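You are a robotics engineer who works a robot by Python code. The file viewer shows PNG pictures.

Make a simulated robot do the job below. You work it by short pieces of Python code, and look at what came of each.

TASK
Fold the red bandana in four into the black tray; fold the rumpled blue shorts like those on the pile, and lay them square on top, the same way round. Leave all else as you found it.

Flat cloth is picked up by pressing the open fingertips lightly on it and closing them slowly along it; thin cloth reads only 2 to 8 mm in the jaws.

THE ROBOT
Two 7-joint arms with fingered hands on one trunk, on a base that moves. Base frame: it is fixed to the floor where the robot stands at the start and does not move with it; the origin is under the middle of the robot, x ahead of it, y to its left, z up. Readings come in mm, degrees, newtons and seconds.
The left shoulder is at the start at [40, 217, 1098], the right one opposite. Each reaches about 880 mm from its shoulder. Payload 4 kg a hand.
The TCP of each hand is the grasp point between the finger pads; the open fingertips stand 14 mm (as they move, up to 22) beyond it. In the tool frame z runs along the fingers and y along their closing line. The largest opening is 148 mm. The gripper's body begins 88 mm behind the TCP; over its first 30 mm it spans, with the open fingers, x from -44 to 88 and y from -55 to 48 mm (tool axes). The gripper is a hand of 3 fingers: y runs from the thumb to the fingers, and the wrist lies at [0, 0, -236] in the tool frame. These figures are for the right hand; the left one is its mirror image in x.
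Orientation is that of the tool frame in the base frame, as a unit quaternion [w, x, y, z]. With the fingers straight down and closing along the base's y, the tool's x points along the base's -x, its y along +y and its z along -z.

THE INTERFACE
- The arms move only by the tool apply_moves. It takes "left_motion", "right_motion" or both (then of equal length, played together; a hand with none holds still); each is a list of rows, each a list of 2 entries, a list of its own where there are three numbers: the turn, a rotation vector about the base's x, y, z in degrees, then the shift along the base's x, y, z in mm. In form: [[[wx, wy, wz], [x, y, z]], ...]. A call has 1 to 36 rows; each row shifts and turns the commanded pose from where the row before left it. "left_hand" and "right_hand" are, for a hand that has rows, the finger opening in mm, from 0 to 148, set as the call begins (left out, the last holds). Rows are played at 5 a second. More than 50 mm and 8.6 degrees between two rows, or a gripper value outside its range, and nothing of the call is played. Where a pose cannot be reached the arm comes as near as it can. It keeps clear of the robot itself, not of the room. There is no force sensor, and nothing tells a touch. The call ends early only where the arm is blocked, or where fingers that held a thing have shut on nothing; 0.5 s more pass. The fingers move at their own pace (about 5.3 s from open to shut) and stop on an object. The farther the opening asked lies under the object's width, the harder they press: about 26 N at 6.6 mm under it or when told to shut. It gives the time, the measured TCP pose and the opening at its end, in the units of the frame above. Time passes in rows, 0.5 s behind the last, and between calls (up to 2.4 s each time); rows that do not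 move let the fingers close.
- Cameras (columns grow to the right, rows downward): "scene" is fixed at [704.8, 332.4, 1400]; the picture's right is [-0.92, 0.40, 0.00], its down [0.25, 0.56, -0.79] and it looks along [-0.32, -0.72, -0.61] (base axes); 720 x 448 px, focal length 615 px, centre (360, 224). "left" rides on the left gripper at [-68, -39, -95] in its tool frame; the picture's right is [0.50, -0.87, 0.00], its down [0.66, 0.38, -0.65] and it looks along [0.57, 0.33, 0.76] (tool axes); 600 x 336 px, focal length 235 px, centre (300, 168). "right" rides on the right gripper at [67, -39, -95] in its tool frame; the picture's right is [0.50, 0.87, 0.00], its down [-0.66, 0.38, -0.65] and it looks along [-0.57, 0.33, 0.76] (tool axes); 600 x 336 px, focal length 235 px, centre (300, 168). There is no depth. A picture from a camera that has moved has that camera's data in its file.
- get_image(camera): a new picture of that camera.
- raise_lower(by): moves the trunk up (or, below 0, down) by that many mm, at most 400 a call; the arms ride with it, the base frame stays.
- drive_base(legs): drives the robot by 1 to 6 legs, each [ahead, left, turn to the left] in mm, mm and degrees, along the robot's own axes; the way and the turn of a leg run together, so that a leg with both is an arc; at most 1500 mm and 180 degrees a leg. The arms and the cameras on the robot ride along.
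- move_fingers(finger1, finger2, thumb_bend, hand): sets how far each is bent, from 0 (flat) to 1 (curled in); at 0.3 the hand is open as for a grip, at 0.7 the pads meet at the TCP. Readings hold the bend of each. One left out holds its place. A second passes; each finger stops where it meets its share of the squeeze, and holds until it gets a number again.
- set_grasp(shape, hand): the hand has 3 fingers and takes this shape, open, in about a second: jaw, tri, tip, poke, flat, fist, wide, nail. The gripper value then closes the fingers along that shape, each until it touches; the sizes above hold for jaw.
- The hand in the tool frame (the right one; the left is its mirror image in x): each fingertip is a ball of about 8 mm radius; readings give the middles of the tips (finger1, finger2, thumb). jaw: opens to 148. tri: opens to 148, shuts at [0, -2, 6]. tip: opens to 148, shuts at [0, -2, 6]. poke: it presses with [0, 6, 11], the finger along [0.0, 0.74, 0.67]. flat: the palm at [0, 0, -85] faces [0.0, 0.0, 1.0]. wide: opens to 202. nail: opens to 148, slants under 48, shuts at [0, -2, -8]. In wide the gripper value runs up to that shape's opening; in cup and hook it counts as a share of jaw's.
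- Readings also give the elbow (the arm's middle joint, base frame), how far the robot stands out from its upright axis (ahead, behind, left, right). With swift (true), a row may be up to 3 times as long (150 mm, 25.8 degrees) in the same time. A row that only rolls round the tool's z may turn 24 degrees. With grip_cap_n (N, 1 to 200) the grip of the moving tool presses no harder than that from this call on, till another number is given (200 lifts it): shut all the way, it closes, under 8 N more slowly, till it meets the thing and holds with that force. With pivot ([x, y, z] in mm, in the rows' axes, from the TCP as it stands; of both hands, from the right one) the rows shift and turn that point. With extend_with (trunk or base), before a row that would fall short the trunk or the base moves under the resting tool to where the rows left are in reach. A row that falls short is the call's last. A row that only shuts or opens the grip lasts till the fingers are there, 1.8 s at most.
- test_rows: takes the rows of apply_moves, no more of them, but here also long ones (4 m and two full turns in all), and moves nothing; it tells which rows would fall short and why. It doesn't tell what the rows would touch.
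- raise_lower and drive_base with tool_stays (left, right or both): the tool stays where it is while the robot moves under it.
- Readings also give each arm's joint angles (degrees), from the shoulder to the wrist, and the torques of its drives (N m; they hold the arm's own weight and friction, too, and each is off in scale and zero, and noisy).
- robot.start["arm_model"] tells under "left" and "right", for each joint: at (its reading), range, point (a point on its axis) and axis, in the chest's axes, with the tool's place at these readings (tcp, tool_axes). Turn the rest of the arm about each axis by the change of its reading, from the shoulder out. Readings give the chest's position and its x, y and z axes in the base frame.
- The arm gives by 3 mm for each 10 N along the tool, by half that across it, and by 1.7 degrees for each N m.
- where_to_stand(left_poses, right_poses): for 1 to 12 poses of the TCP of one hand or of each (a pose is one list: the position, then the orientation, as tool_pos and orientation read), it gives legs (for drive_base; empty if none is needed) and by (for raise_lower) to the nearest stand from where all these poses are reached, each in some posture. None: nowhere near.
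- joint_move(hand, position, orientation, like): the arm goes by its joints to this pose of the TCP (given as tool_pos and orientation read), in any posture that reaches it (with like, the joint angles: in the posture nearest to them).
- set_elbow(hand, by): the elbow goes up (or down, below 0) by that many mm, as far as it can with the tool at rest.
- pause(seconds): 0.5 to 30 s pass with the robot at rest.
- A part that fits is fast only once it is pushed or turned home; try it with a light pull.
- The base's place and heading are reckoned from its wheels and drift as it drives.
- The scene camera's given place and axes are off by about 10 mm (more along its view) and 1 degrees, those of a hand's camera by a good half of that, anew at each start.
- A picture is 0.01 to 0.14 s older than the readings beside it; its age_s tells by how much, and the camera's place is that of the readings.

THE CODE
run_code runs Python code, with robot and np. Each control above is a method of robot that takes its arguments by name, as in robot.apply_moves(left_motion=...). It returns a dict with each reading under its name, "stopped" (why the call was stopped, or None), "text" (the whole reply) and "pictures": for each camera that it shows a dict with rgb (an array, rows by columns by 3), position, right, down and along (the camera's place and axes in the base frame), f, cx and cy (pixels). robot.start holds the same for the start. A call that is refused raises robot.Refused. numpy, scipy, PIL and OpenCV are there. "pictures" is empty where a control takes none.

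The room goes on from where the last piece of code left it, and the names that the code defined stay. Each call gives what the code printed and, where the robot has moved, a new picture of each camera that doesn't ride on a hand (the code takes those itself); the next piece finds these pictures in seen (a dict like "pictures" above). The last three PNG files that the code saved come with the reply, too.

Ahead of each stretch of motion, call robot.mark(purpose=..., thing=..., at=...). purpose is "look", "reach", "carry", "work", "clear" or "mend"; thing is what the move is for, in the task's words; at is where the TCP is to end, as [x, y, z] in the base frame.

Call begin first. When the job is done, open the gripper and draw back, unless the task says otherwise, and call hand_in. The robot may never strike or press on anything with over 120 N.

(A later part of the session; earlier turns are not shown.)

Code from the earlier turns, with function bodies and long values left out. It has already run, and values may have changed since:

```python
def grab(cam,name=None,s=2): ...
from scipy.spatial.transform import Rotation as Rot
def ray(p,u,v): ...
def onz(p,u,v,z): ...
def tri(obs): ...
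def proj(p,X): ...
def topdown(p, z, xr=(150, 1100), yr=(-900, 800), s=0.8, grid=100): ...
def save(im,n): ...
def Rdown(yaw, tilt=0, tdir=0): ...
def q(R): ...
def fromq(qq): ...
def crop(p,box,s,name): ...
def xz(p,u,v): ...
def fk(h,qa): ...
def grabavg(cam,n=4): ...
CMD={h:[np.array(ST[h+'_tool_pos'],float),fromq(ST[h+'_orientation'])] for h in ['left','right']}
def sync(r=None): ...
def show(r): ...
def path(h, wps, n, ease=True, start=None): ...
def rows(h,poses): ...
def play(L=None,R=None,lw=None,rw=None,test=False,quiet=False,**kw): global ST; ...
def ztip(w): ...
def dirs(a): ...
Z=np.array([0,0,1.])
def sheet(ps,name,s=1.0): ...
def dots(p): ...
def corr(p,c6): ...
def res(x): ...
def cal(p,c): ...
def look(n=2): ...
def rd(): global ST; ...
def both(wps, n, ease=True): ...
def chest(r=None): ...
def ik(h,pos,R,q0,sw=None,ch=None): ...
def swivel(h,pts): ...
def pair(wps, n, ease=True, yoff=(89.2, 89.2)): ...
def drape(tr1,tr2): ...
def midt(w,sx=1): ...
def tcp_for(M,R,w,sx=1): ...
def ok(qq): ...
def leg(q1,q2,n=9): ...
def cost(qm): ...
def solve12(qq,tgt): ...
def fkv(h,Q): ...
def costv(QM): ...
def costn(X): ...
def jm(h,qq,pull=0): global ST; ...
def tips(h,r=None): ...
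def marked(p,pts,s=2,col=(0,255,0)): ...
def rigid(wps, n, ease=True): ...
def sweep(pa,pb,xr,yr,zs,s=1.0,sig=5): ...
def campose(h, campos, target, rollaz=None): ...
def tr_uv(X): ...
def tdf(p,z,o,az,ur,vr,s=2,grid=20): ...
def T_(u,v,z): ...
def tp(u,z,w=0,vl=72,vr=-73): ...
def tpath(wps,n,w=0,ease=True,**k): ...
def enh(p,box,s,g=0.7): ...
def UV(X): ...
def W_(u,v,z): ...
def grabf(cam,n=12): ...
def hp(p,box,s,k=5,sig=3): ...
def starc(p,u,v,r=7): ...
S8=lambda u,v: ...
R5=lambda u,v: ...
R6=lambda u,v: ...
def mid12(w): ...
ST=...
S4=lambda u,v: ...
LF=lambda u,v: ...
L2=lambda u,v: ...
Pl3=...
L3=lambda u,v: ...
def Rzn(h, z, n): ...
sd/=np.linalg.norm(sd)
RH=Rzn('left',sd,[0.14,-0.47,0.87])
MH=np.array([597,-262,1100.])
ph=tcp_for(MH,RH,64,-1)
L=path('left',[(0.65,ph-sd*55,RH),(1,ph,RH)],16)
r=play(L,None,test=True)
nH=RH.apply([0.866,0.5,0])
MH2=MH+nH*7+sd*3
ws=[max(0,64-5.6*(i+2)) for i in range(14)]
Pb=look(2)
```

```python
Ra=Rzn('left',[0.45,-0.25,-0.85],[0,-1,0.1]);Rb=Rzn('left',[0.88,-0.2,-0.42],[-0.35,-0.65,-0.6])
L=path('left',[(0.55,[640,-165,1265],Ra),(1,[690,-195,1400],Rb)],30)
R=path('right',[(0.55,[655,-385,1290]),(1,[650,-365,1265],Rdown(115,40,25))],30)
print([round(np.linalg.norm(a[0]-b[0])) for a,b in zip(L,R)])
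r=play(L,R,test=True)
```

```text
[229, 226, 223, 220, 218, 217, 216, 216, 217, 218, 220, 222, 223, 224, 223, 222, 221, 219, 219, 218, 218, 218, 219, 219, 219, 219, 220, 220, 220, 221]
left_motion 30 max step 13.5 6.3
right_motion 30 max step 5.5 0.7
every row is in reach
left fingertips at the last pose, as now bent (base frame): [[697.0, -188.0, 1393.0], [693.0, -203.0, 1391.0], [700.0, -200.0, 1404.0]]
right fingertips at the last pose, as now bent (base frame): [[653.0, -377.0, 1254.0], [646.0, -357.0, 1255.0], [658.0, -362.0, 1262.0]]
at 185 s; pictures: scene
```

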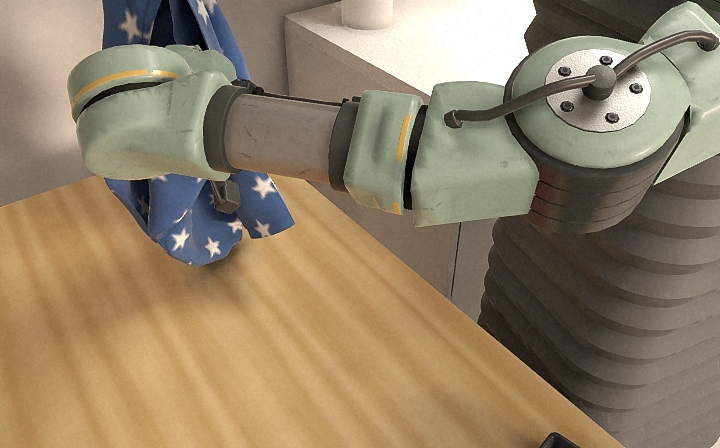

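```python
import inspect
print(CMD)
print(len(L),len(R))
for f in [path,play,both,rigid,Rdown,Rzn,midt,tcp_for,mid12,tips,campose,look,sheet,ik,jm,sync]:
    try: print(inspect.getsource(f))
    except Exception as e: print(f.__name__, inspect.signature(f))
P=look('a0')
sheet([P['left'],P['right'],P['scene']],'a0.png',1) if False else None
```

```text
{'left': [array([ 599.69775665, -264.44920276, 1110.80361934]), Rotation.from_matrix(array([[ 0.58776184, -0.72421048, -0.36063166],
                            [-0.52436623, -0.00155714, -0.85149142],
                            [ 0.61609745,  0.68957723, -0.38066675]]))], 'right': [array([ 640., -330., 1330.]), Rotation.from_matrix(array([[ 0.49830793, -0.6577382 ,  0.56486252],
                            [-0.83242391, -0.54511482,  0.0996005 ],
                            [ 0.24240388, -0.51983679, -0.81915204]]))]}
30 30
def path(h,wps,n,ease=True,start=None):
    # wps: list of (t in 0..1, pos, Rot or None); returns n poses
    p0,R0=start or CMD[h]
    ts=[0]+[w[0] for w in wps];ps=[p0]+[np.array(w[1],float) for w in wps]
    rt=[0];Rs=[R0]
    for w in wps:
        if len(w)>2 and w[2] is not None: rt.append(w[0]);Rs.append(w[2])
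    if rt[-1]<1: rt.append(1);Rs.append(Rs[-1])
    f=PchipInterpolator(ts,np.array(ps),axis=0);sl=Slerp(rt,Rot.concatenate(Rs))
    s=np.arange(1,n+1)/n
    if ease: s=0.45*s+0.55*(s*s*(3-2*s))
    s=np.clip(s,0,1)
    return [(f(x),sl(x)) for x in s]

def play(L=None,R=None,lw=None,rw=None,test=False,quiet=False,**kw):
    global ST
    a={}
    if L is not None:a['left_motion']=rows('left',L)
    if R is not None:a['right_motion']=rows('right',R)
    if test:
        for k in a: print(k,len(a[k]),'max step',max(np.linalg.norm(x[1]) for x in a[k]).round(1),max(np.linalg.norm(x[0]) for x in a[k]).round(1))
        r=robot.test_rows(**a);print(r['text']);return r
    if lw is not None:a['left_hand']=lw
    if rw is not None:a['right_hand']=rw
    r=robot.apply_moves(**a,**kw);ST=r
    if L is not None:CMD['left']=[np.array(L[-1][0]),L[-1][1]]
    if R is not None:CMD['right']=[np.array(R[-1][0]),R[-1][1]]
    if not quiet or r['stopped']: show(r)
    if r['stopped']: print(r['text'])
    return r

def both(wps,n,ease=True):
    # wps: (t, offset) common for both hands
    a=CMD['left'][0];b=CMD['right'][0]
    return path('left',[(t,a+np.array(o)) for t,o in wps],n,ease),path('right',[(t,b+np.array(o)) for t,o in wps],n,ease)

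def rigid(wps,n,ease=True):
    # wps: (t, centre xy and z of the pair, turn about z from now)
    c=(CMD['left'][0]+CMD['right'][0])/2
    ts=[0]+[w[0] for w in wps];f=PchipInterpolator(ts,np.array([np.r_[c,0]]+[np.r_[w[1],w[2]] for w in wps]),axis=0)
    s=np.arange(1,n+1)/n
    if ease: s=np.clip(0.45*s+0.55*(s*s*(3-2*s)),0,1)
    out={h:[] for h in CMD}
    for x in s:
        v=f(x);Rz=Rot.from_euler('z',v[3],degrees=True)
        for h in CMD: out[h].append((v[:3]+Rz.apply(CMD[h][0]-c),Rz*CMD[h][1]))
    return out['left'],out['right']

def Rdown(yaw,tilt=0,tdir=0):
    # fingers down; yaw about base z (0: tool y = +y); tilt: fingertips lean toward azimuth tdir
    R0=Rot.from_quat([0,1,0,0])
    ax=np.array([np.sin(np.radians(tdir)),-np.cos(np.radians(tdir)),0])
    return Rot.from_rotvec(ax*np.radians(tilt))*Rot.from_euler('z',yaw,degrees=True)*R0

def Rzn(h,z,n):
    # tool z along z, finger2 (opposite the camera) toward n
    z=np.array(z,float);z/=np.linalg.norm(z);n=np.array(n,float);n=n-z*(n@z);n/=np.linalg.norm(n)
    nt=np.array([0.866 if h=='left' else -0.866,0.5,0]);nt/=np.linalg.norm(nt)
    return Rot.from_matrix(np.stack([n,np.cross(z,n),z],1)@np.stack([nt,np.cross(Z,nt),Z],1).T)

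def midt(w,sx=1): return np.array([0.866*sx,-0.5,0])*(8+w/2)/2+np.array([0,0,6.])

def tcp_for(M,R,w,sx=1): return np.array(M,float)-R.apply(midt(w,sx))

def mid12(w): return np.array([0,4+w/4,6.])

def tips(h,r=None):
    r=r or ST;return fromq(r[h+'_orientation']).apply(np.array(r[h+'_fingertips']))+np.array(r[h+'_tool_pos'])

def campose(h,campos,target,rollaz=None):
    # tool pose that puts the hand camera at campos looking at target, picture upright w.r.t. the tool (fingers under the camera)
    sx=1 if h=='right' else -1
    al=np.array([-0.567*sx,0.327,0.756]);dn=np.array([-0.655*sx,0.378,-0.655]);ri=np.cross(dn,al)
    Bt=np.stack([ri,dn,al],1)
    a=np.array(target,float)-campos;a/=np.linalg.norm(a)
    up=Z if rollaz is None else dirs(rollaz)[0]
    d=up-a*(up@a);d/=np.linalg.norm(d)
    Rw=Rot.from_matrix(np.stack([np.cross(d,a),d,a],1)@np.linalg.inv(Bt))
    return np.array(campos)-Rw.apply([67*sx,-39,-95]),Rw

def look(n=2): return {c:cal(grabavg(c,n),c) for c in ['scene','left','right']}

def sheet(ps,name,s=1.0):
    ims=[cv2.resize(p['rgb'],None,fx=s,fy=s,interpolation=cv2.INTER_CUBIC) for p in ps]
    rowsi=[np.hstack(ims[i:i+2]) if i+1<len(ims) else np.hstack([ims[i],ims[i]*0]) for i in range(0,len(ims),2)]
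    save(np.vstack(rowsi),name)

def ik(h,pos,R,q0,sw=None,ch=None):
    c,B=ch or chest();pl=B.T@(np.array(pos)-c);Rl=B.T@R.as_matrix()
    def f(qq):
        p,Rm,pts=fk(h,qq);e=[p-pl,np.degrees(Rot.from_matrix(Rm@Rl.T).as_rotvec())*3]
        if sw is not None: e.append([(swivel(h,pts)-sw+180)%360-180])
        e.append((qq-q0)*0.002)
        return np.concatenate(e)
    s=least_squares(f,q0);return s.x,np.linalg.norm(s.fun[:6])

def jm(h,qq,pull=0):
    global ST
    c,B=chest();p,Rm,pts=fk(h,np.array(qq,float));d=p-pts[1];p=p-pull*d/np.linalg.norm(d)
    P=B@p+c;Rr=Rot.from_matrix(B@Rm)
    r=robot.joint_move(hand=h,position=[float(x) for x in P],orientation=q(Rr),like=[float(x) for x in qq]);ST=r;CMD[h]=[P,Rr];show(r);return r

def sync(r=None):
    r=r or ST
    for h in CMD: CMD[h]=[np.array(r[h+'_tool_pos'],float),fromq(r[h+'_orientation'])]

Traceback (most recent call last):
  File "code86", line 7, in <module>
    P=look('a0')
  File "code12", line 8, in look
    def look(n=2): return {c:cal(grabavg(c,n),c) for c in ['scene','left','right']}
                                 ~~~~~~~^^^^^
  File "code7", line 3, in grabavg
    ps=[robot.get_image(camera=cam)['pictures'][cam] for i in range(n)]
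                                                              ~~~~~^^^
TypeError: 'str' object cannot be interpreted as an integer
at 185 s; pictures: none, as the robot has not moved
```

```python
P=look(2)
sheet([P['left'],P['right']],'a0.png',1.5)
save(P['scene']['rgb'],'a1.png')
play(L,R,test=True)
for i in [0,9,19,29]: print(L[i][0].round(),R[i][0].round(),np.linalg.norm(L[i][0]-R[i][0]).round(), L[i][1].as_matrix()[:,2].round(2), L[i][1].apply([.866,.5,0]).round(2))
print(ST['text'])
```

```text
left_motion 30 max step 13.5 6.3
right_motion 30 max step 5.5 0.7
every row is in reach
left fingertips at the last pose, as now bent (base frame): [[697.0, -188.0, 1393.0], [693.0, -203.0, 1391.0], [700.0, -200.0, 1404.0]]
right fingertips at the last pose, as now bent (base frame): [[653.0, -377.0, 1254.0], [646.0, -357.0, 1255.0], [658.0, -362.0, 1262.0]]
[ 601. -259. 1115.] [ 641. -333. 1329.] 229.0 [-0.34 -0.85 -0.41] [ 0.13 -0.48  0.87]
[ 619. -190. 1191.] [ 651. -372. 1307.] 218.0 [ 0.05 -0.62 -0.78] [-0.06 -0.78  0.62]
[ 655. -167. 1311.] [ 655. -383. 1281.] 218.0 [ 0.64 -0.17 -0.75] [-0.3  -0.95 -0.03]
[ 690. -195. 1400.] [ 650. -365. 1265.] 221.0 [ 0.88 -0.2  -0.42] [-0.44 -0.67 -0.6 ]
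time: 185.0
left_tool_pos: [598.9, -265.8, 1110.5]
left_orientation: [0.549, 0.702, -0.444, 0.089]
left_width: 0.0
left_shape: jaw
left_bend: [0.67, 0.68, 0.7]
left_fingertips: [[-7.6, 6.0, 8.6], [6.7, 5.4, 7.5], [0.2, -8.1, 7.9]]
left_joint angles: [71.8, 3.2, -69.3, 46.0, -76.5, 89.7, 28.8]
left_joint torques: [20.83, -1.49, 3.88, 1.66, 0.53, 0.23, 0.02]
left_elbow: [446.0, 91.0, 1215.0]
right_tool_pos: [641.5, -332.0, 1329.6]
right_orientation: [-0.183, 0.846, -0.44, 0.238]
right_width: 0.0
right_shape: jaw
right_bend: [0.67, 0.67, 0.7]
right_fingertips: [[10.4, 9.1, 7.0], [-9.8, 7.1, 7.3], [0.0, -3.7, 6.5]]
right_joint angles: [133.5, 42.3, -114.7, 102.1, -106.0, 77.3, 1.8]
right_joint torques: [13.3, -4.81, 6.15, -3.62, -0.97, -0.67, 0.01]
right_elbow: [313.0, -560.0, 1508.0]
left joints allow a turn about the tool's z of: [200.0, -150.0]
trunk travel left (down, up): [-489.0, 17.0]
robot x, y, heading: [50.5, -114.5, -0.0]
stands out: [680.0, 280.0, 290.0, 520.0]
chest position: [61.5, -119.4, 1317.9]
chest axes: [[1.0, -0.0002, -0.0053], [0.0002, 1.0, 0.0013], [0.0053, -0.0013, 1.0]]
at 185 s; pictures: scene, a0.png.png, a1.png.png
```

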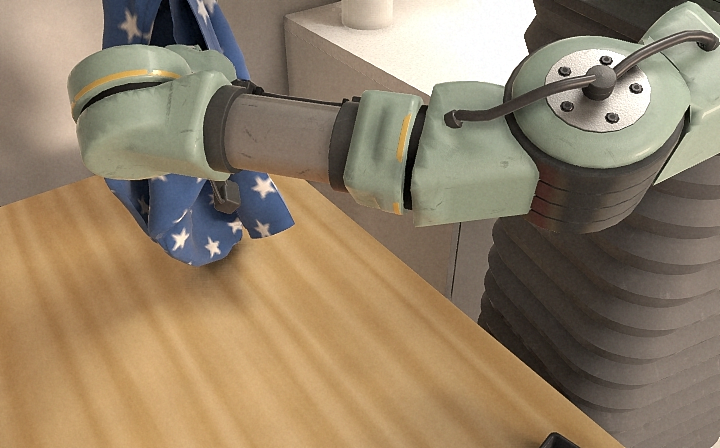

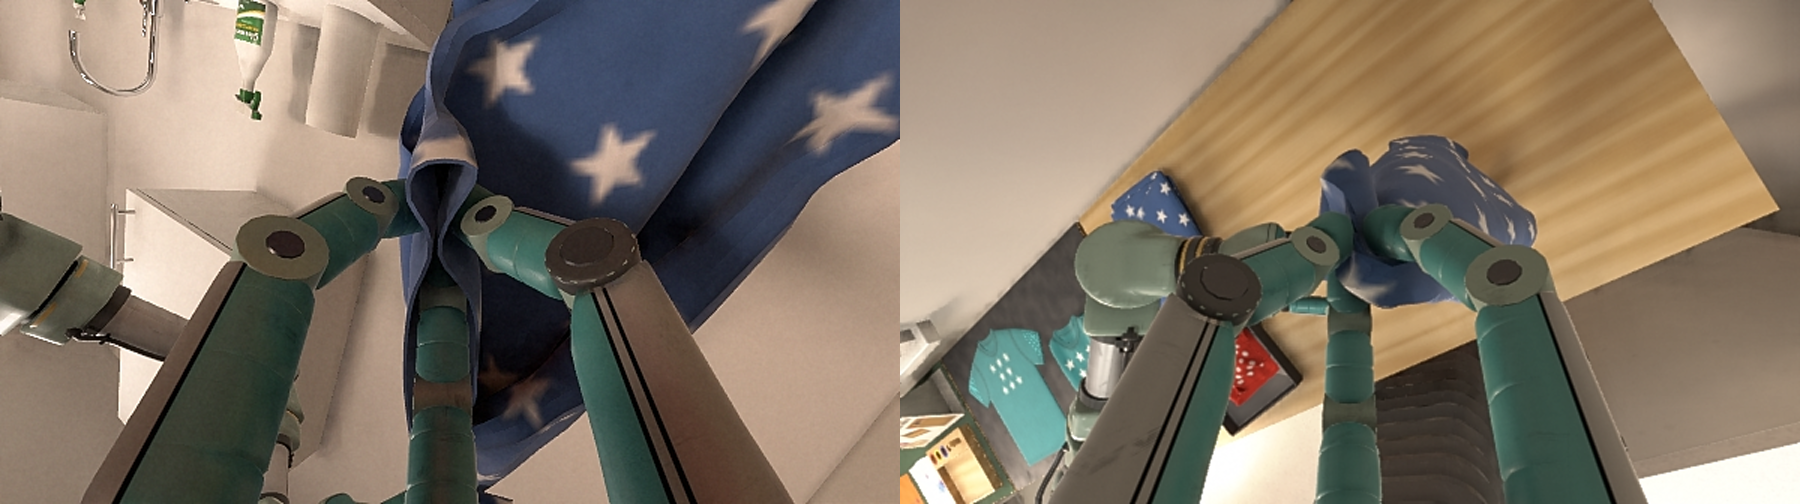

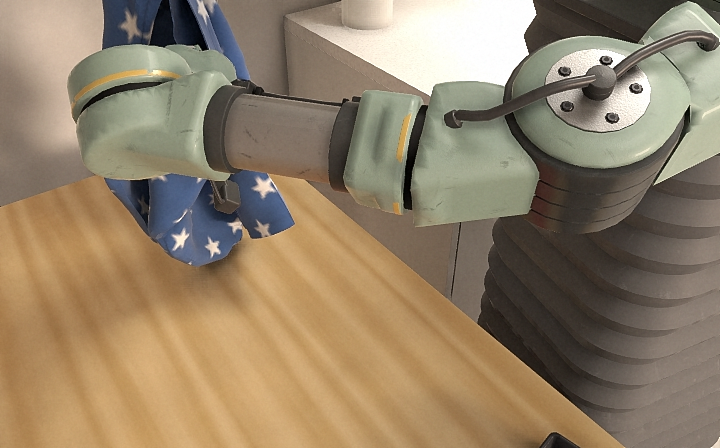

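```python
robot.mark(purpose='carry',thing='rumpled blue shorts',at=[690,-195,1400])
r=play(L,R)
P=look(2)
sheet([P['left'],P['right']],'a0',1.5)
```

```text
t 191.9 stopped None base [50.5, -114.5, -0.0] chest [60.8, -119.9, 1317.9]
left [686.5, -198.5, 1396.9] err [-3.5 -3.5 -3.1] rot [ 0.4  0.6 -0.1] w 0.0 [0.68, 0.68, 0.7] tips [[-7.4, 6.4, 7.9], [8.2, 3.6, 9.6], [-0.4, -7.0, 7.0]]
   q [126.8, 7.4, -104.9, 93.9, -141.3, 75.1, 56.1] tau [21.35, 6.1, 4.94, -7.5, -2.35, 0.32, -0.1] elb [392.0, 117.0, 1532.0]
right [651.9, -365.9, 1269.0] err [ 1.9 -0.9  4. ] rot [0.4 0.  0.1] w 0.0 [0.67, 0.67, 0.7] tips [[10.4, 9.1, 7.0], [-9.8, 7.1, 7.3], [0.0, -3.7, 6.5]]
   q [122.2, 54.3, -110.5, 105.0, -105.8, 64.0, 10.6] tau [8.67, -3.11, 2.5, -2.25, -0.8, 0.94, -0.11] elb [300.0, -614.0, 1436.0]
at 194 s; pictures: scene, a0.png
```

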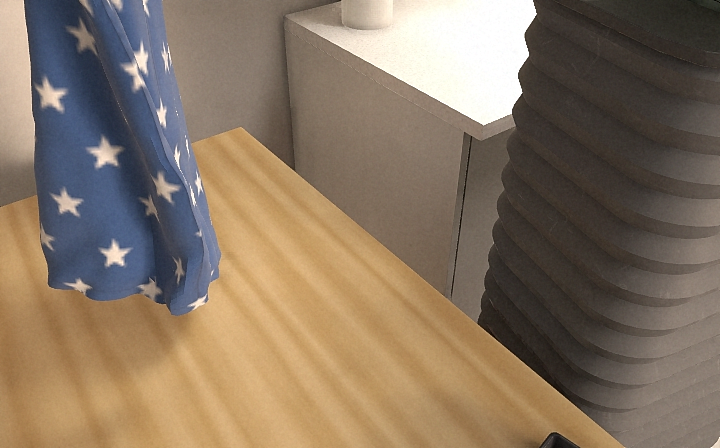

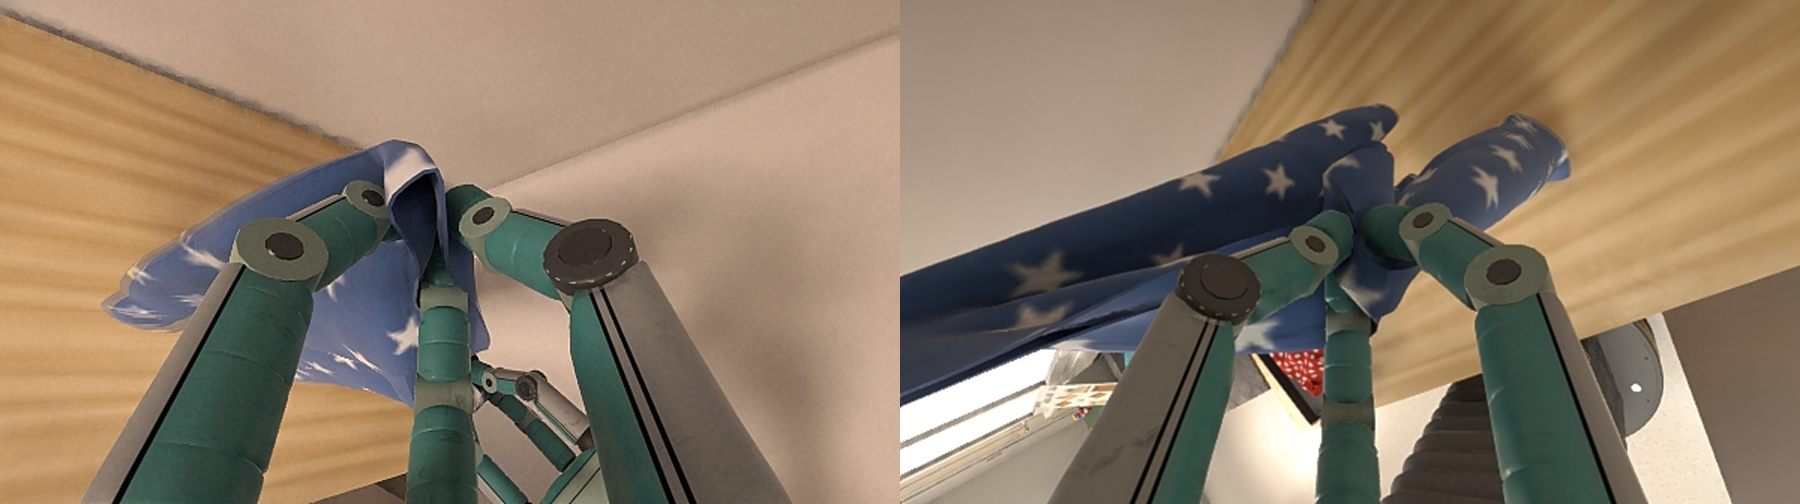

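```python
Rp=Rzn('right',(0.72,0.6,-0.33),Z)
p0,R0=CMD['right']
R=[(p0,R0)]*4+path('right',[(0.35,(610,-385,1265)),(1,(535,-345,1085),Rp)],26)
play(None,R,test=True)
```

```text
right_motion 30 max step 16.7 5.6
every row is in reach
right fingertips at the last pose, as now bent (base frame): [[531.0, -332.0, 1078.0], [543.0, -339.0, 1094.0], [542.0, -344.0, 1081.0]]
at 195 s; pictures: scene
```

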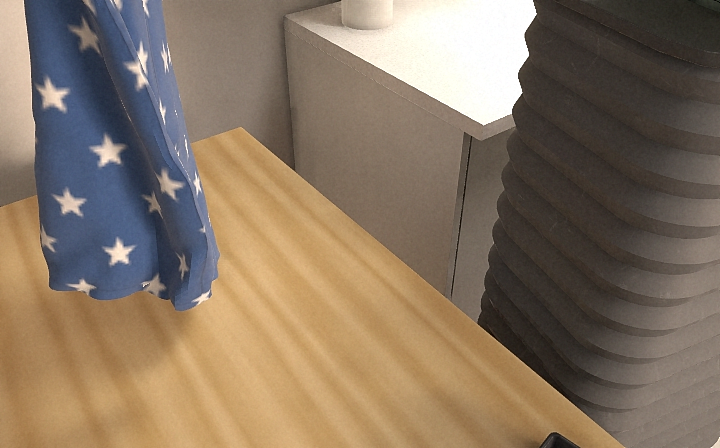

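```python
robot.mark(purpose='reach',thing='second waist corner of the blue shorts',at=[535,-345,1085])
r=play(None,R,rw=70)
P=look(2)
sheet([P['left'],P['right']],'a0',1.5)
```

```text
t 202.1 stopped None base [50.5, -114.5, -0.0] chest [59.8, -120.2, 1318.1]
left [688.3, -196.2, 1399.5] err [-1.7 -1.2 -0.5] rot [ 0.2 -0.  -0.1] w 0.0 [0.68, 0.68, 0.7] tips [[-7.4, 6.4, 7.9], [8.2, 3.6, 9.6], [-0.4, -7.0, 7.0]]
   q [126.7, 7.8, -105.0, 93.8, -141.8, 74.8, 56.1] tau [18.03, 1.82, 5.58, -4.97, -1.25, -0.39, 0.01] elb [393.0, 120.0, 1531.0]
right [536.3, -346.5, 1085.3] err [ 1.3 -1.5  0.3] rot [0.1 0.2 0.2] w 70.9 [0.51, 0.51, 0.51] tips [[38.1, 21.5, 5.6], [-37.5, 21.9, 5.6], [-0.2, -42.7, 5.7]]
   q [30.6, 75.1, -55.2, 128.4, -165.8, 16.5, 165.2] tau [5.22, 8.87, 5.07, 2.29, -0.34, -0.34, 0.0] elb [169.0, -681.0, 1226.0]
at 204 s; pictures: scene, a0.png
```

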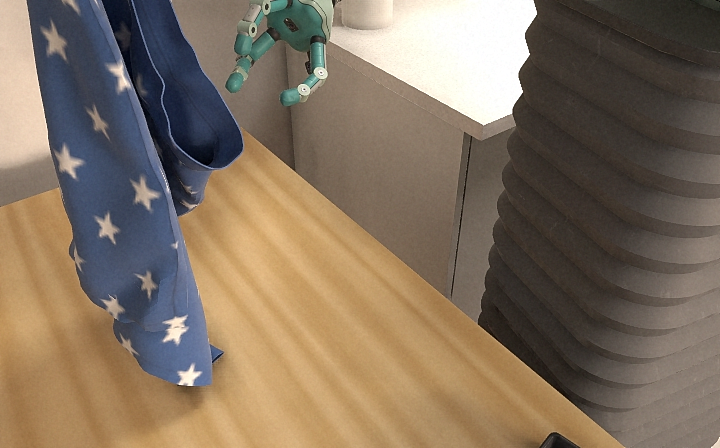

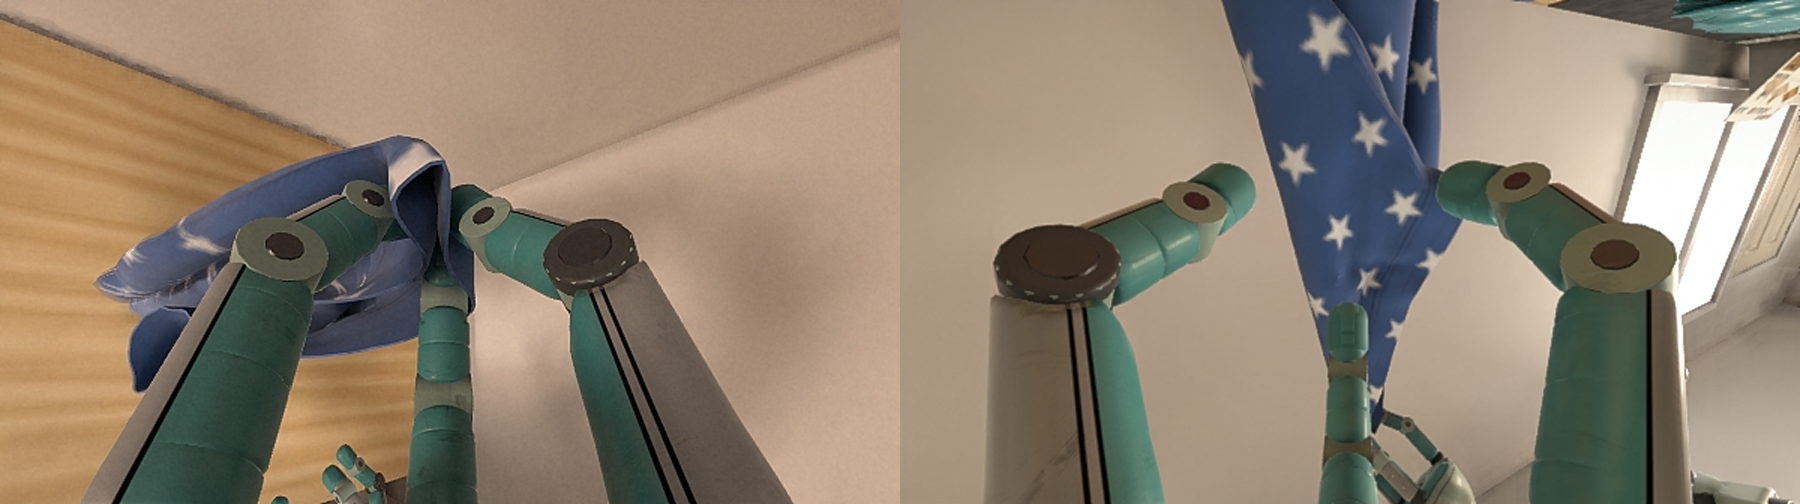

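```python
P=look(5)
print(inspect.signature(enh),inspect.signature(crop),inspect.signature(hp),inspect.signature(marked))
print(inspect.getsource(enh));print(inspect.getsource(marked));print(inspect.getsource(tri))
save(enh(P['scene'],(20,0,340,240),4,0.7),'a1')
save(enh(P['right'],(190,0,430,336),3.5,0.7),'a2')
```

```text
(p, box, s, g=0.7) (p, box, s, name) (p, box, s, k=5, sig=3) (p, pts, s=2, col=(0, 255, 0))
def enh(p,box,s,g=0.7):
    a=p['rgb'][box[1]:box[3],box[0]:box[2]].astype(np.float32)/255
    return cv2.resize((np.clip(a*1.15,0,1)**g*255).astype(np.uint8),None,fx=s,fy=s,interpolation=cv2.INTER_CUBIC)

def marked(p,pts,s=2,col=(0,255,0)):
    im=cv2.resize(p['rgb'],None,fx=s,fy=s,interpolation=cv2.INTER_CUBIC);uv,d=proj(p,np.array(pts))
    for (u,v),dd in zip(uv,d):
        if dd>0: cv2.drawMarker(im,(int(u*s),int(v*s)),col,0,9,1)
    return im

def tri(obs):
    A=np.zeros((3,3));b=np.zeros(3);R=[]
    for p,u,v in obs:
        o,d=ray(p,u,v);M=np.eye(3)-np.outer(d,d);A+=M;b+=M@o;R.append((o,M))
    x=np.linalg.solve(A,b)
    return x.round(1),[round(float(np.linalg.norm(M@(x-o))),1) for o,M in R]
at 205 s; pictures: a1.png, a2.png
```

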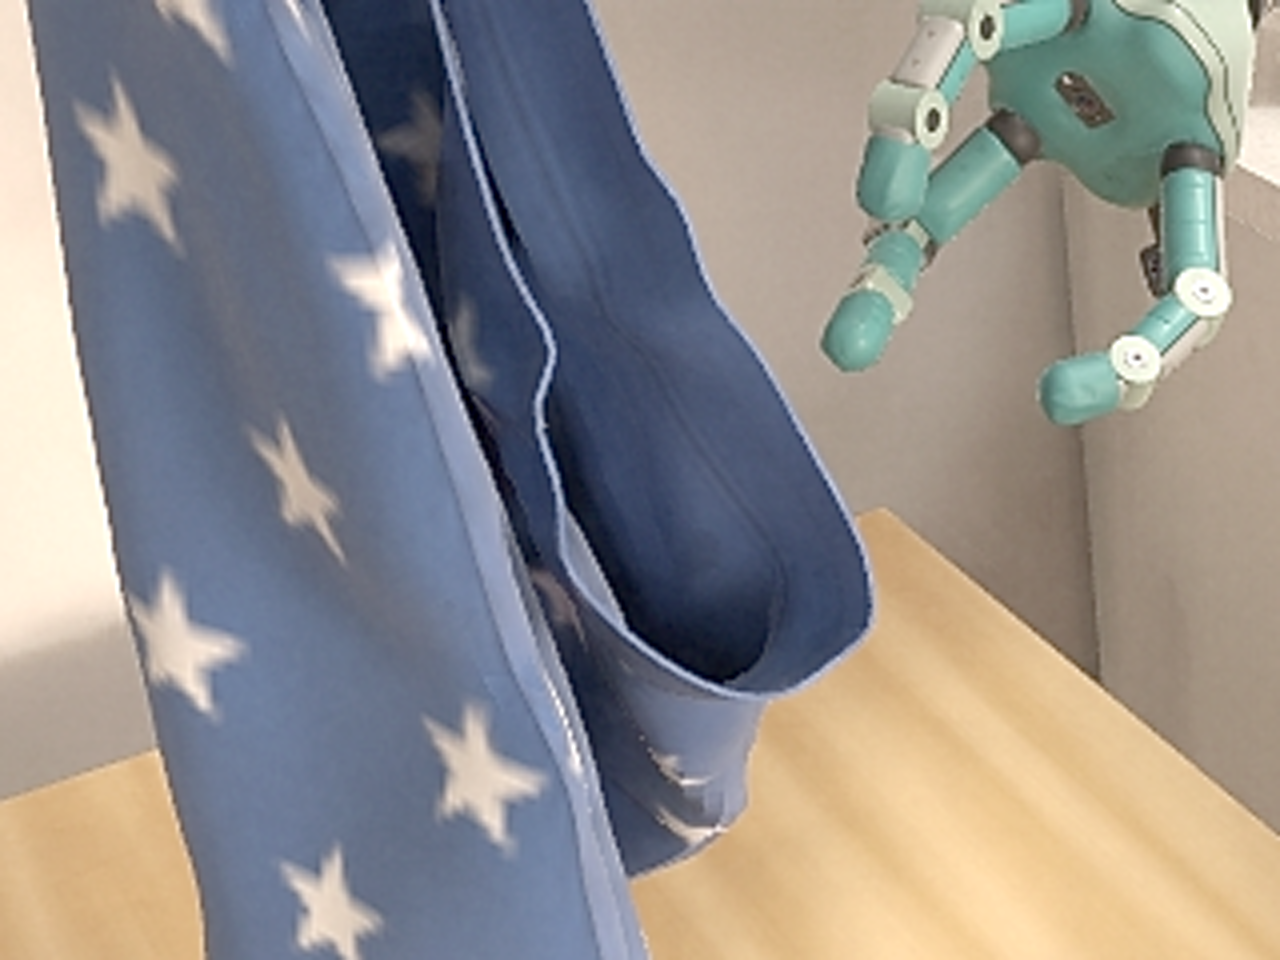

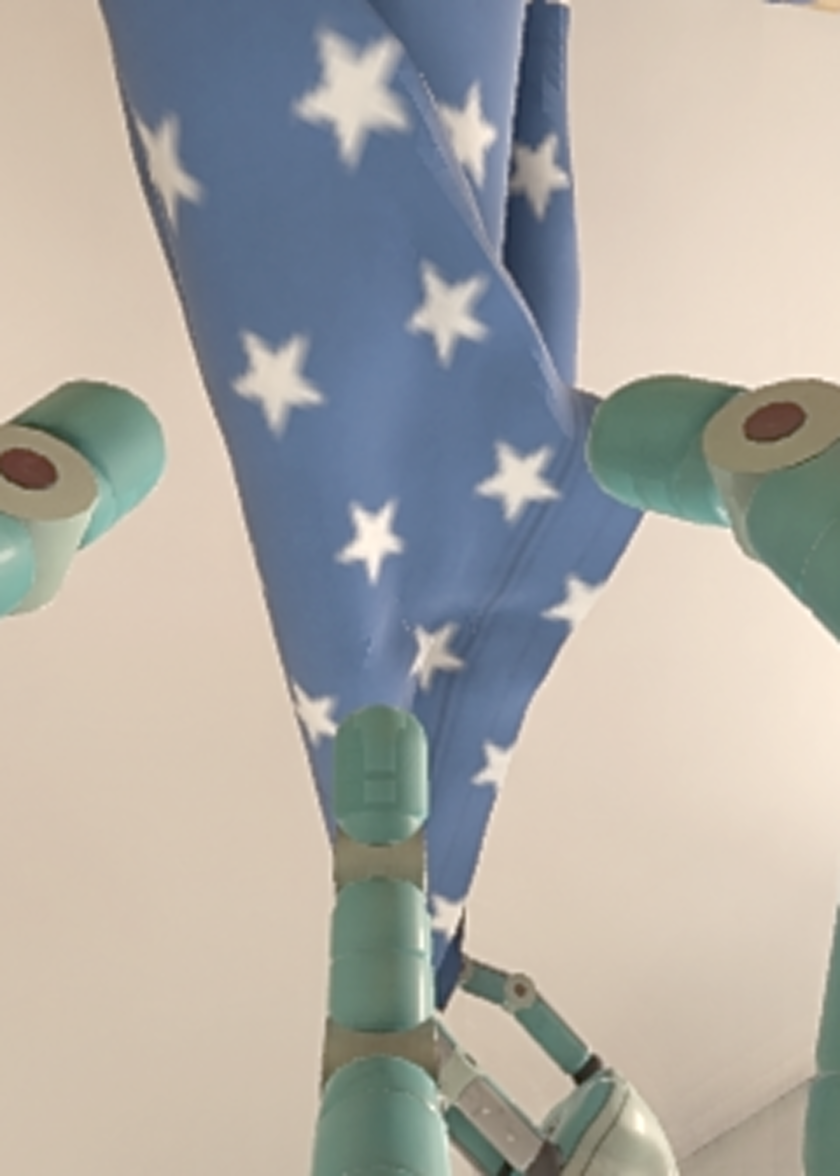

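```python
def sc(x,y): return 20+x/4,y/4
def rc(x,y): return 190+x/3.5,y/3.5
def curve_tri(pA,ptsA,pB,curveB):
    cb=np.array(curveB,float);t=np.linspace(0,len(cb)-1,400);cc=np.stack([np.interp(t,np.arange(len(cb)),cb[:,k]) for k in (0,1)],1)
    out=[]
    for a in ptsA:
        best=min(((tri([(pA,*a),(pB,*c)]),c) for c in cc),key=lambda z:z[0][1][0])
        out.append(best);print(np.round(a),best[0],best[1].round())
    return out
edgeS=[sc(*p) for p in [(590,0),(645,160),(690,225),(720,310),(780,390),(850,520),(873,610),(830,665),(770,695)]]
edgeR=[rc(*p) for p in [(463,920),(505,770),(540,690),(600,590),(645,515),(660,470),(640,420),(600,395),(578,392)]]
o=curve_tri(P['scene'],edgeS,P['right'],edgeR)
print('seam')
seamS=[sc(*p) for p in [(765,705),(750,760),(745,805),(700,850),(632,875)]]
seamR=[rc(*p) for p in [(600,395),(575,390),(540,330),(500,260),(440,120),(375,0)]]
o=curve_tri(P['scene'],seamS,P['right'],seamR)
print(tips('right'))
save(marked(P['scene'],list(tips('right')),2),'a1')
save(enh(P['left'],(40,60,400,336),3,0.7),'a2')
```

```text
[168.   0.] (array([ 643.8, -181. , 1232.9]), [0.0, 0.0]) [337. 214.]
[181.  40.] (array([ 640.1, -169.6, 1204.3]), [0.2, 0.2]) [345. 196.]
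[192.  56.] (array([ 633.5, -169.2, 1189.8]), [0.2, 0.2]) [350. 188.]
[200.  78.] (array([ 632. , -158. , 1175.5]), [0.1, 0.1]) [356. 178.]
[215.  98.] (array([ 622.2, -158.8, 1155.2]), [0.0, 0.0]) [363. 166.]
[232. 130.] (array([ 612.7, -150.8, 1126.1]), [0.0, 0.0]) [375. 146.]
[238. 152.] (array([ 607.4, -166.7, 1092.9]), [0.0, 0.0]) [374. 123.]
[228. 166.] (array([ 622.5, -145.5, 1094.2]), [0.0, 0.0]) [373. 121.]
[212. 174.] (array([ 643.7,  -92.3, 1123.9]), [0.0, 0.0]) [378. 134.]
seam
[211. 176.] (array([ 628. , -223.3, 1037. ]), [0.0, 0.0]) [333.  73.]
[208. 190.] (array([ 632.5, -237.4, 1011.8]), [0.0, 0.0]) [321.  46.]
[206. 201.] (array([ 633.3, -265.7,  978.6]), [0.7, 0.7]) [298.   1.]
[195. 212.] (array([ 648.9, -249.5,  977.8]), [0.0, 0.0]) [301.   6.]
[178. 219.] (array([ 671.6, -187.1, 1020.1]), [0.0, 0.0]) [326.  59.]
[[ 510.39780271 -318.95758298 1062.59071908]
 [ 551.41846269 -333.72030896 1124.35549363]
 [ 558.76135548 -375.95749102 1063.3099174 ]]
at 205 s; pictures: a1.png, a2.png
```

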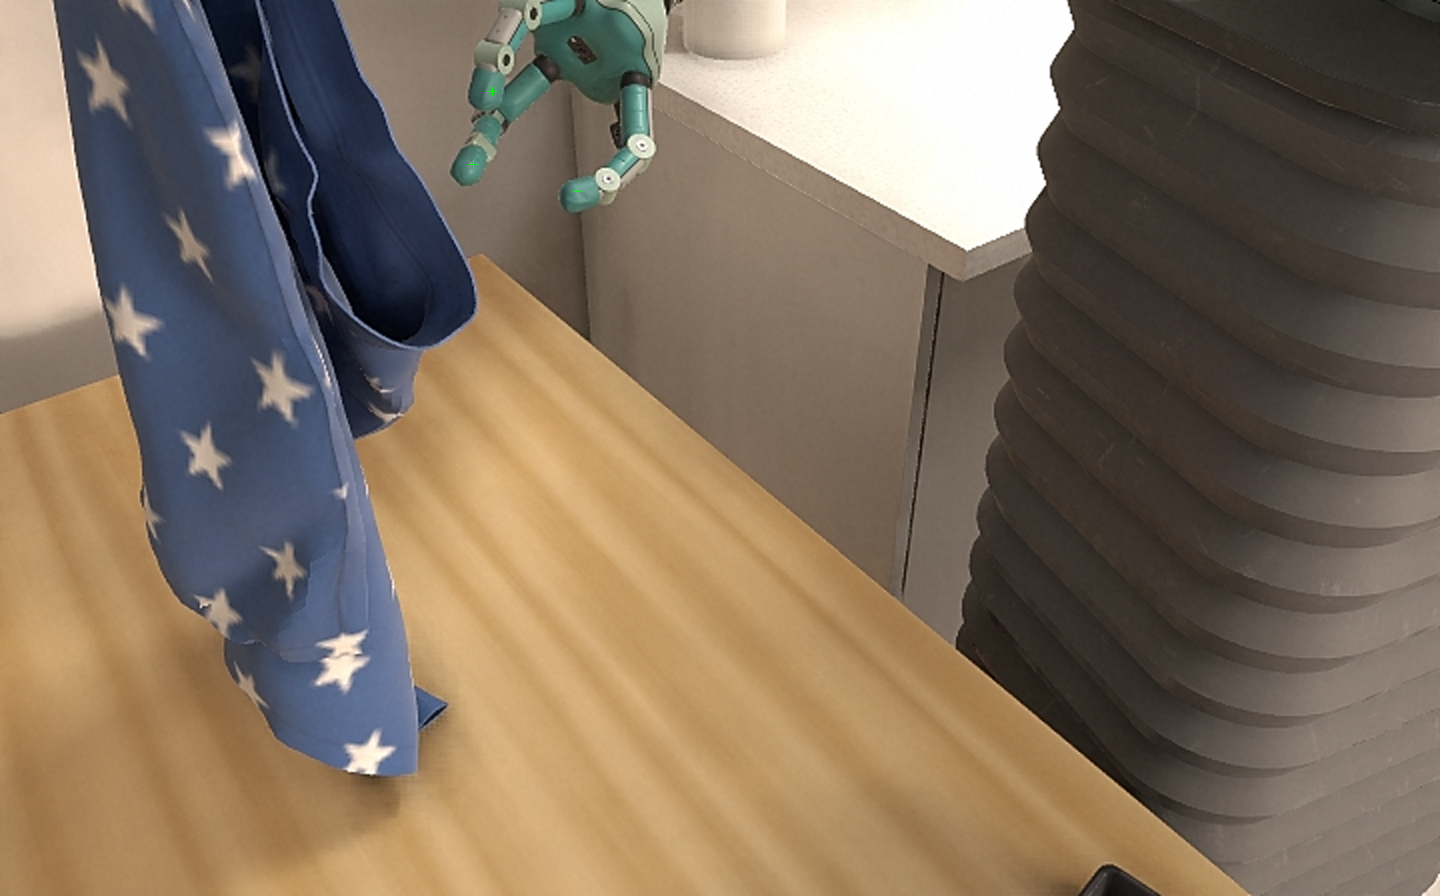

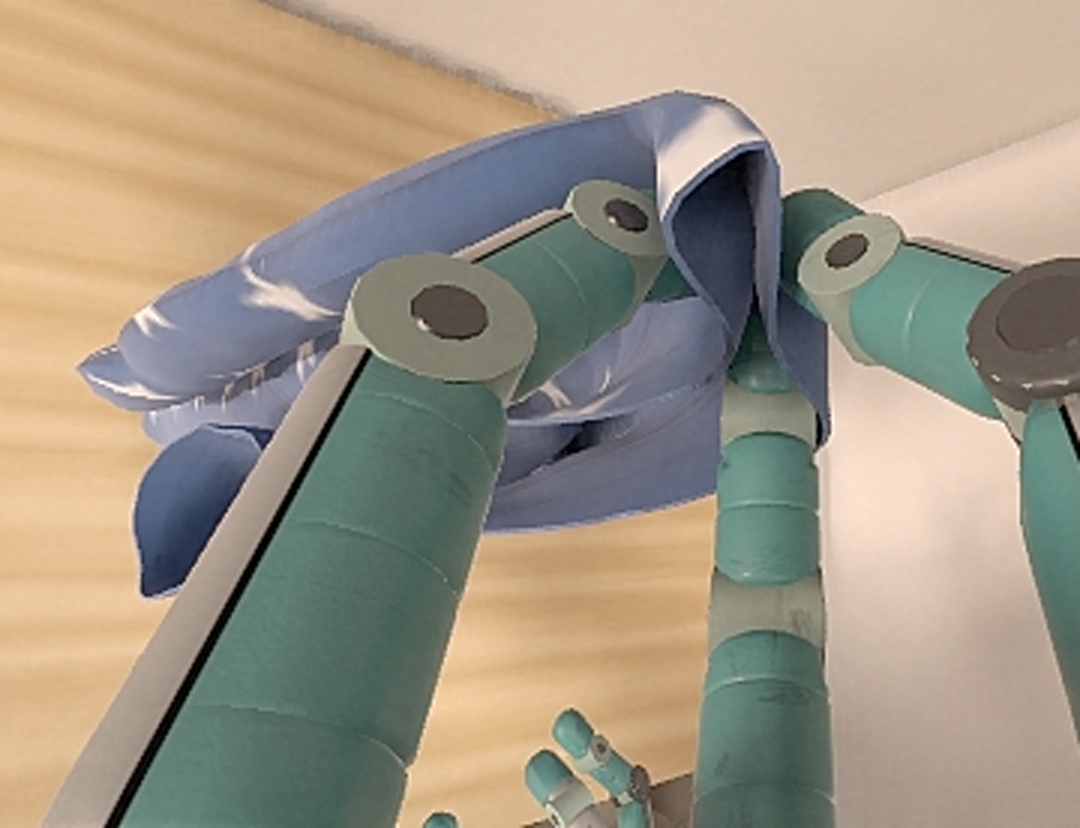

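```python
def lc(x,y): return 40+x/3,60+y/3
uL=[lc(*p) for p in [(180,590),(143,597),(137,540),(137,490),(160,450),(205,425),(250,428),(275,432)]]
uS=[sc(*p) for p in [(850,520),(873,610),(830,665),(770,695),(720,692),(660,660),(620,625),(565,565),(540,420)]]
o=curve_tri(P['scene'],uS,P['left'],uL)
pts=np.array([x[0][0] for x in o])
save(marked(P['right'],list(pts),2.5),'a1')
save(hp(P['scene'],(130,100,260,230),8),'a2')
save(enh(P['scene'],(130,100,260,230),8),'a3')
```

```text
[232. 130.] (array([ 612.4, -152.3, 1125.2]), [0.1, 0.1]) [ 87. 251.]
[238. 152.] (array([ 609.8, -154.1, 1100.6]), [0.0, 0.0]) [ 87. 252.]
[228. 166.] (array([ 622. , -148.2, 1092.4]), [0.1, 0.1]) [ 86. 240.]
[212. 174.] (array([ 637. , -142.1, 1092. ]), [0.0, 0.0]) [ 86. 226.]
[200. 173.] (array([ 647.7, -141.1, 1096. ]), [0.0, 0.0]) [ 89. 217.]
[185. 165.] (array([ 658.7, -143.2, 1105.8]), [0.0, 0.0]) [ 96. 208.]
[175. 156.] (array([ 665. , -147.8, 1113.5]), [0.0, 0.0]) [104. 204.]
[161. 141.] (array([ 672.1, -170.1, 1117.7]), [0.0, 0.0]) [128. 203.]
[155. 105.] (array([ 670. , -168.9, 1152.8]), [0.8, 0.8]) [131. 204.]
at 205 s; pictures: a1.png, a2.png, a3.png
```

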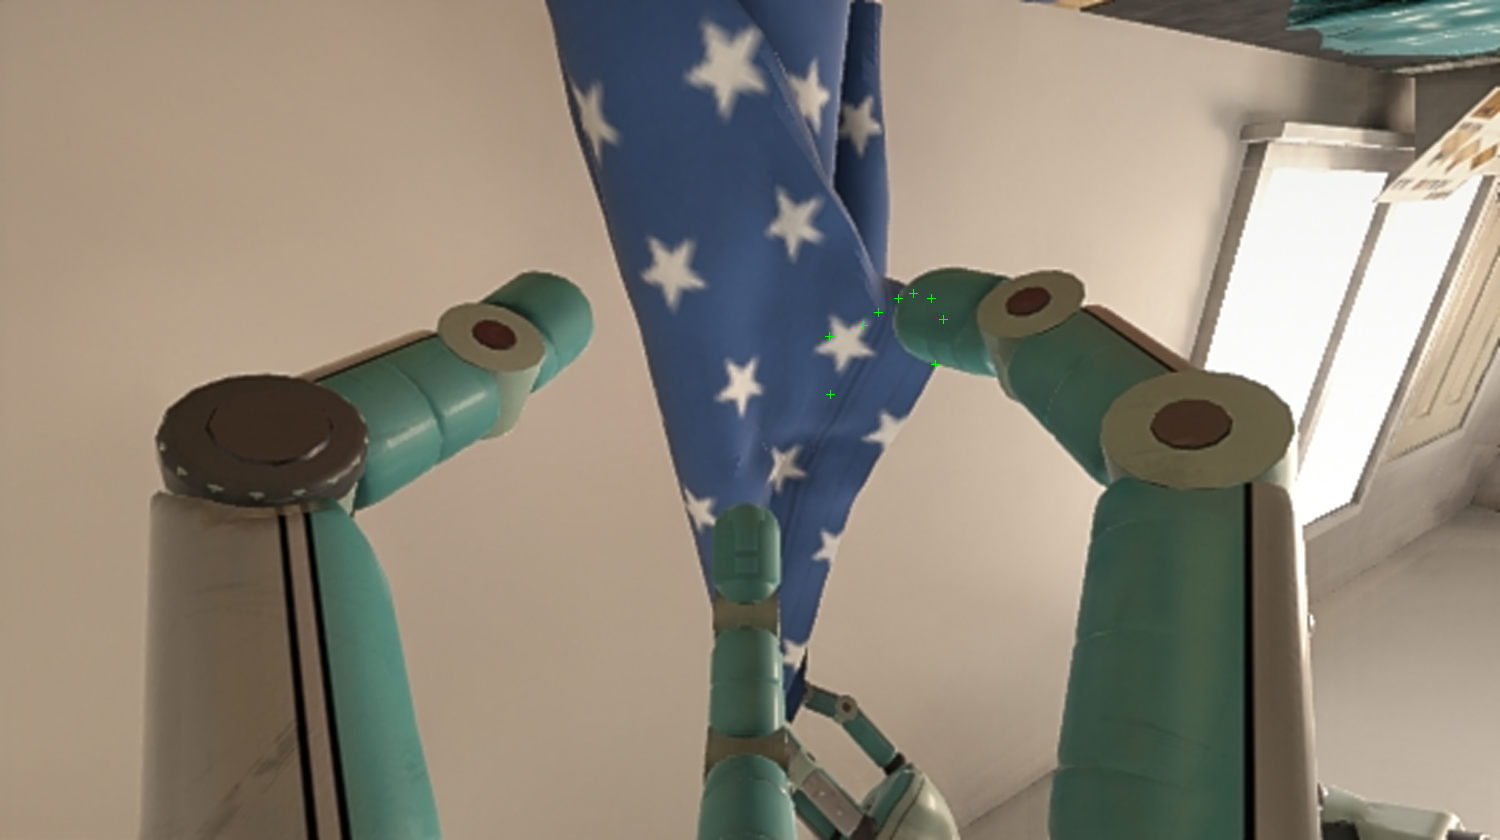

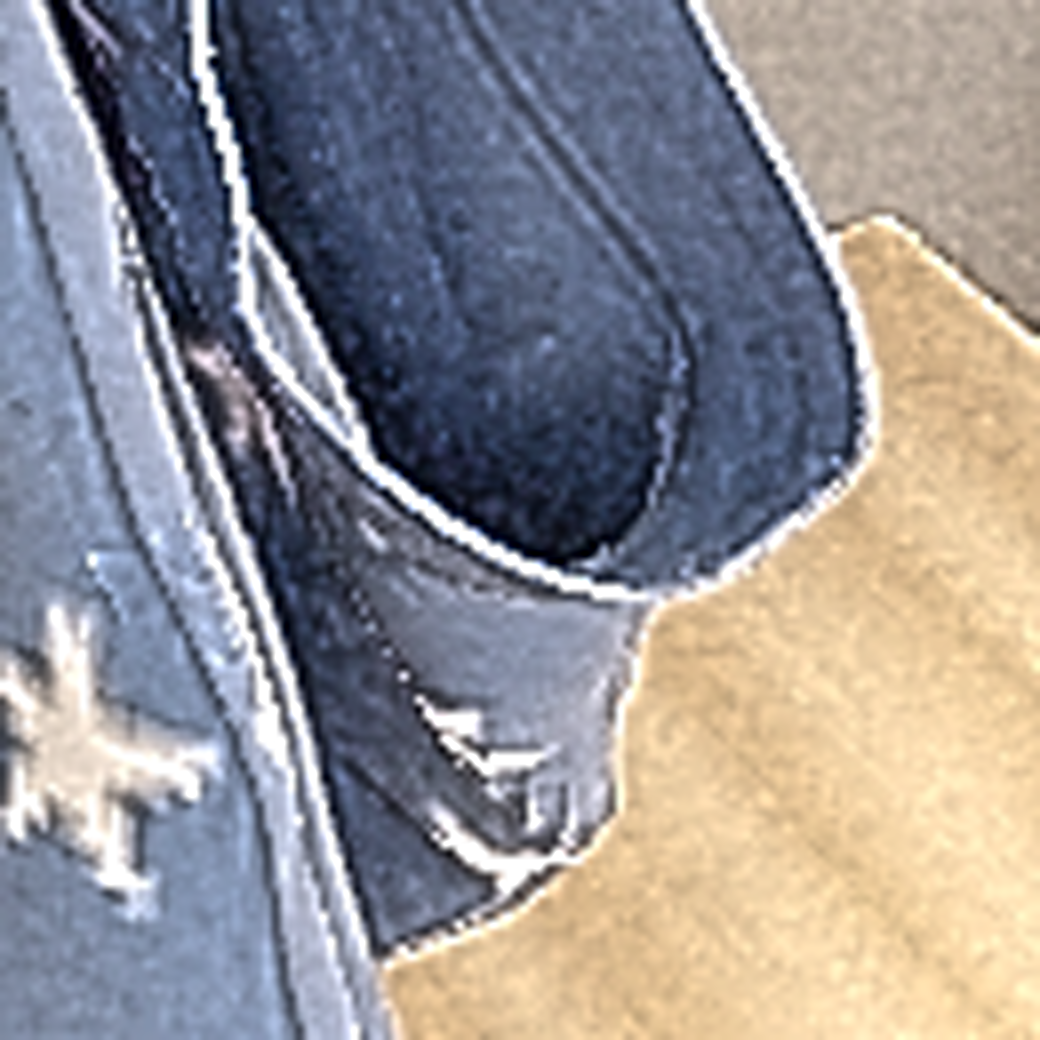

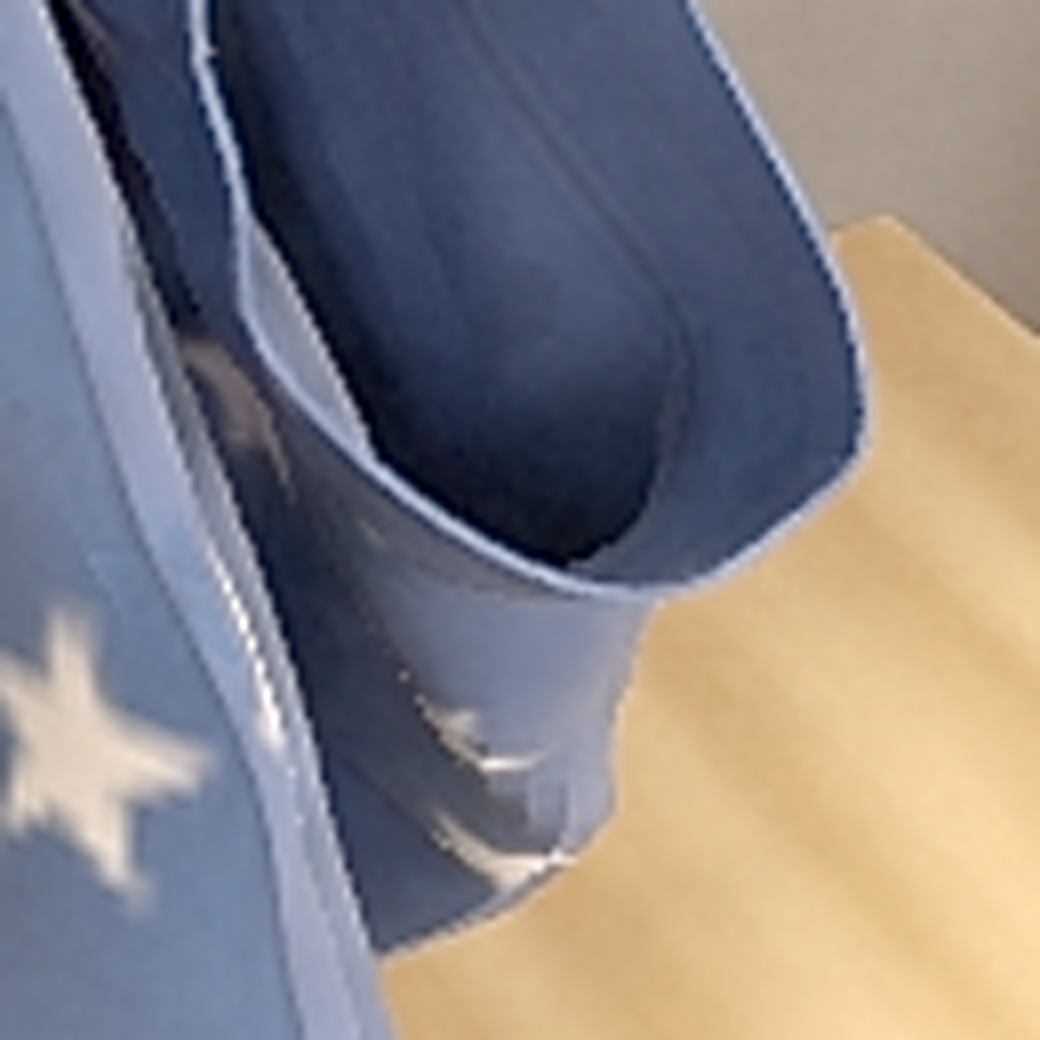

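```python
RL=Rzn('left',(0.68,0.1,-0.72),(0,-1,-0.25))
Rp=Rzn('right',(0.68,0.45,-0.55),Z)
L=path('left',[(1,(665,-175,1425),RL)],14)
R=path('right',[(1,(505,-330,1160),Rp)],14)
r=play(L,R,test=True)
print([j['range'] for j in robot.start['arm_model']['left']['joints']] if 'joints' in robot.start['arm_model']['left'] else robot.start['arm_model']['left'])
```

```text
left_motion 14 max step 3.7 4.2
right_motion 14 max step 7.4 1.4
every row is in reach
left fingertips at the last pose, as now bent (base frame): [[662.0, -170.0, 1414.0], [671.0, -184.0, 1417.0], [674.0, -173.0, 1425.0]]
right fingertips at the last pose, as now bent (base frame): [[479.0, -304.0, 1138.0], [530.0, -314.0, 1193.0], [521.0, -366.0, 1139.0]]
{'at': [116.07, 6.13, -98.53, 73.26, -100.9, 112.86, -61.27], 'range': [[-66.0, 170.0], [-23.0, 147.0], [-147.0, 147.0], [2.0, 144.0], [-164.0, 164.0], [-164.0, 164.0], [-172.0, 172.0]], 'point': [[34.6, 147.7, 0.8], [34.6, 217.9, 0.7], [132.3, 229.6, 49.1], [364.9, 227.5, 159.3], [425.6, 158.2, 176.8], [503.1, -13.9, 185.5], [503.6, -13.9, 130.5]], 'axis': [[0.0, -1.0, 0.0012], [-0.4439, 0.0011, 0.8961], [-0.891, -0.1074, -0.4412], [0.4247, 0.1464, -0.8934], [-0.4103, 0.9108, -0.0458], [0.4114, 0.7598, 0.5034], [-0.0095, 0.0009, 1.0]], 'slides': [False, False, False, False, False, False, False], 'tcp': [505.3, -14.1, -50.2], 'tool_axes': [[-1.0, 0.0, -0.0095], [0.0, 1.0, -0.0009], [0.0095, -0.0009, -1.0]]}
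at 205 s; pictures: scene
```

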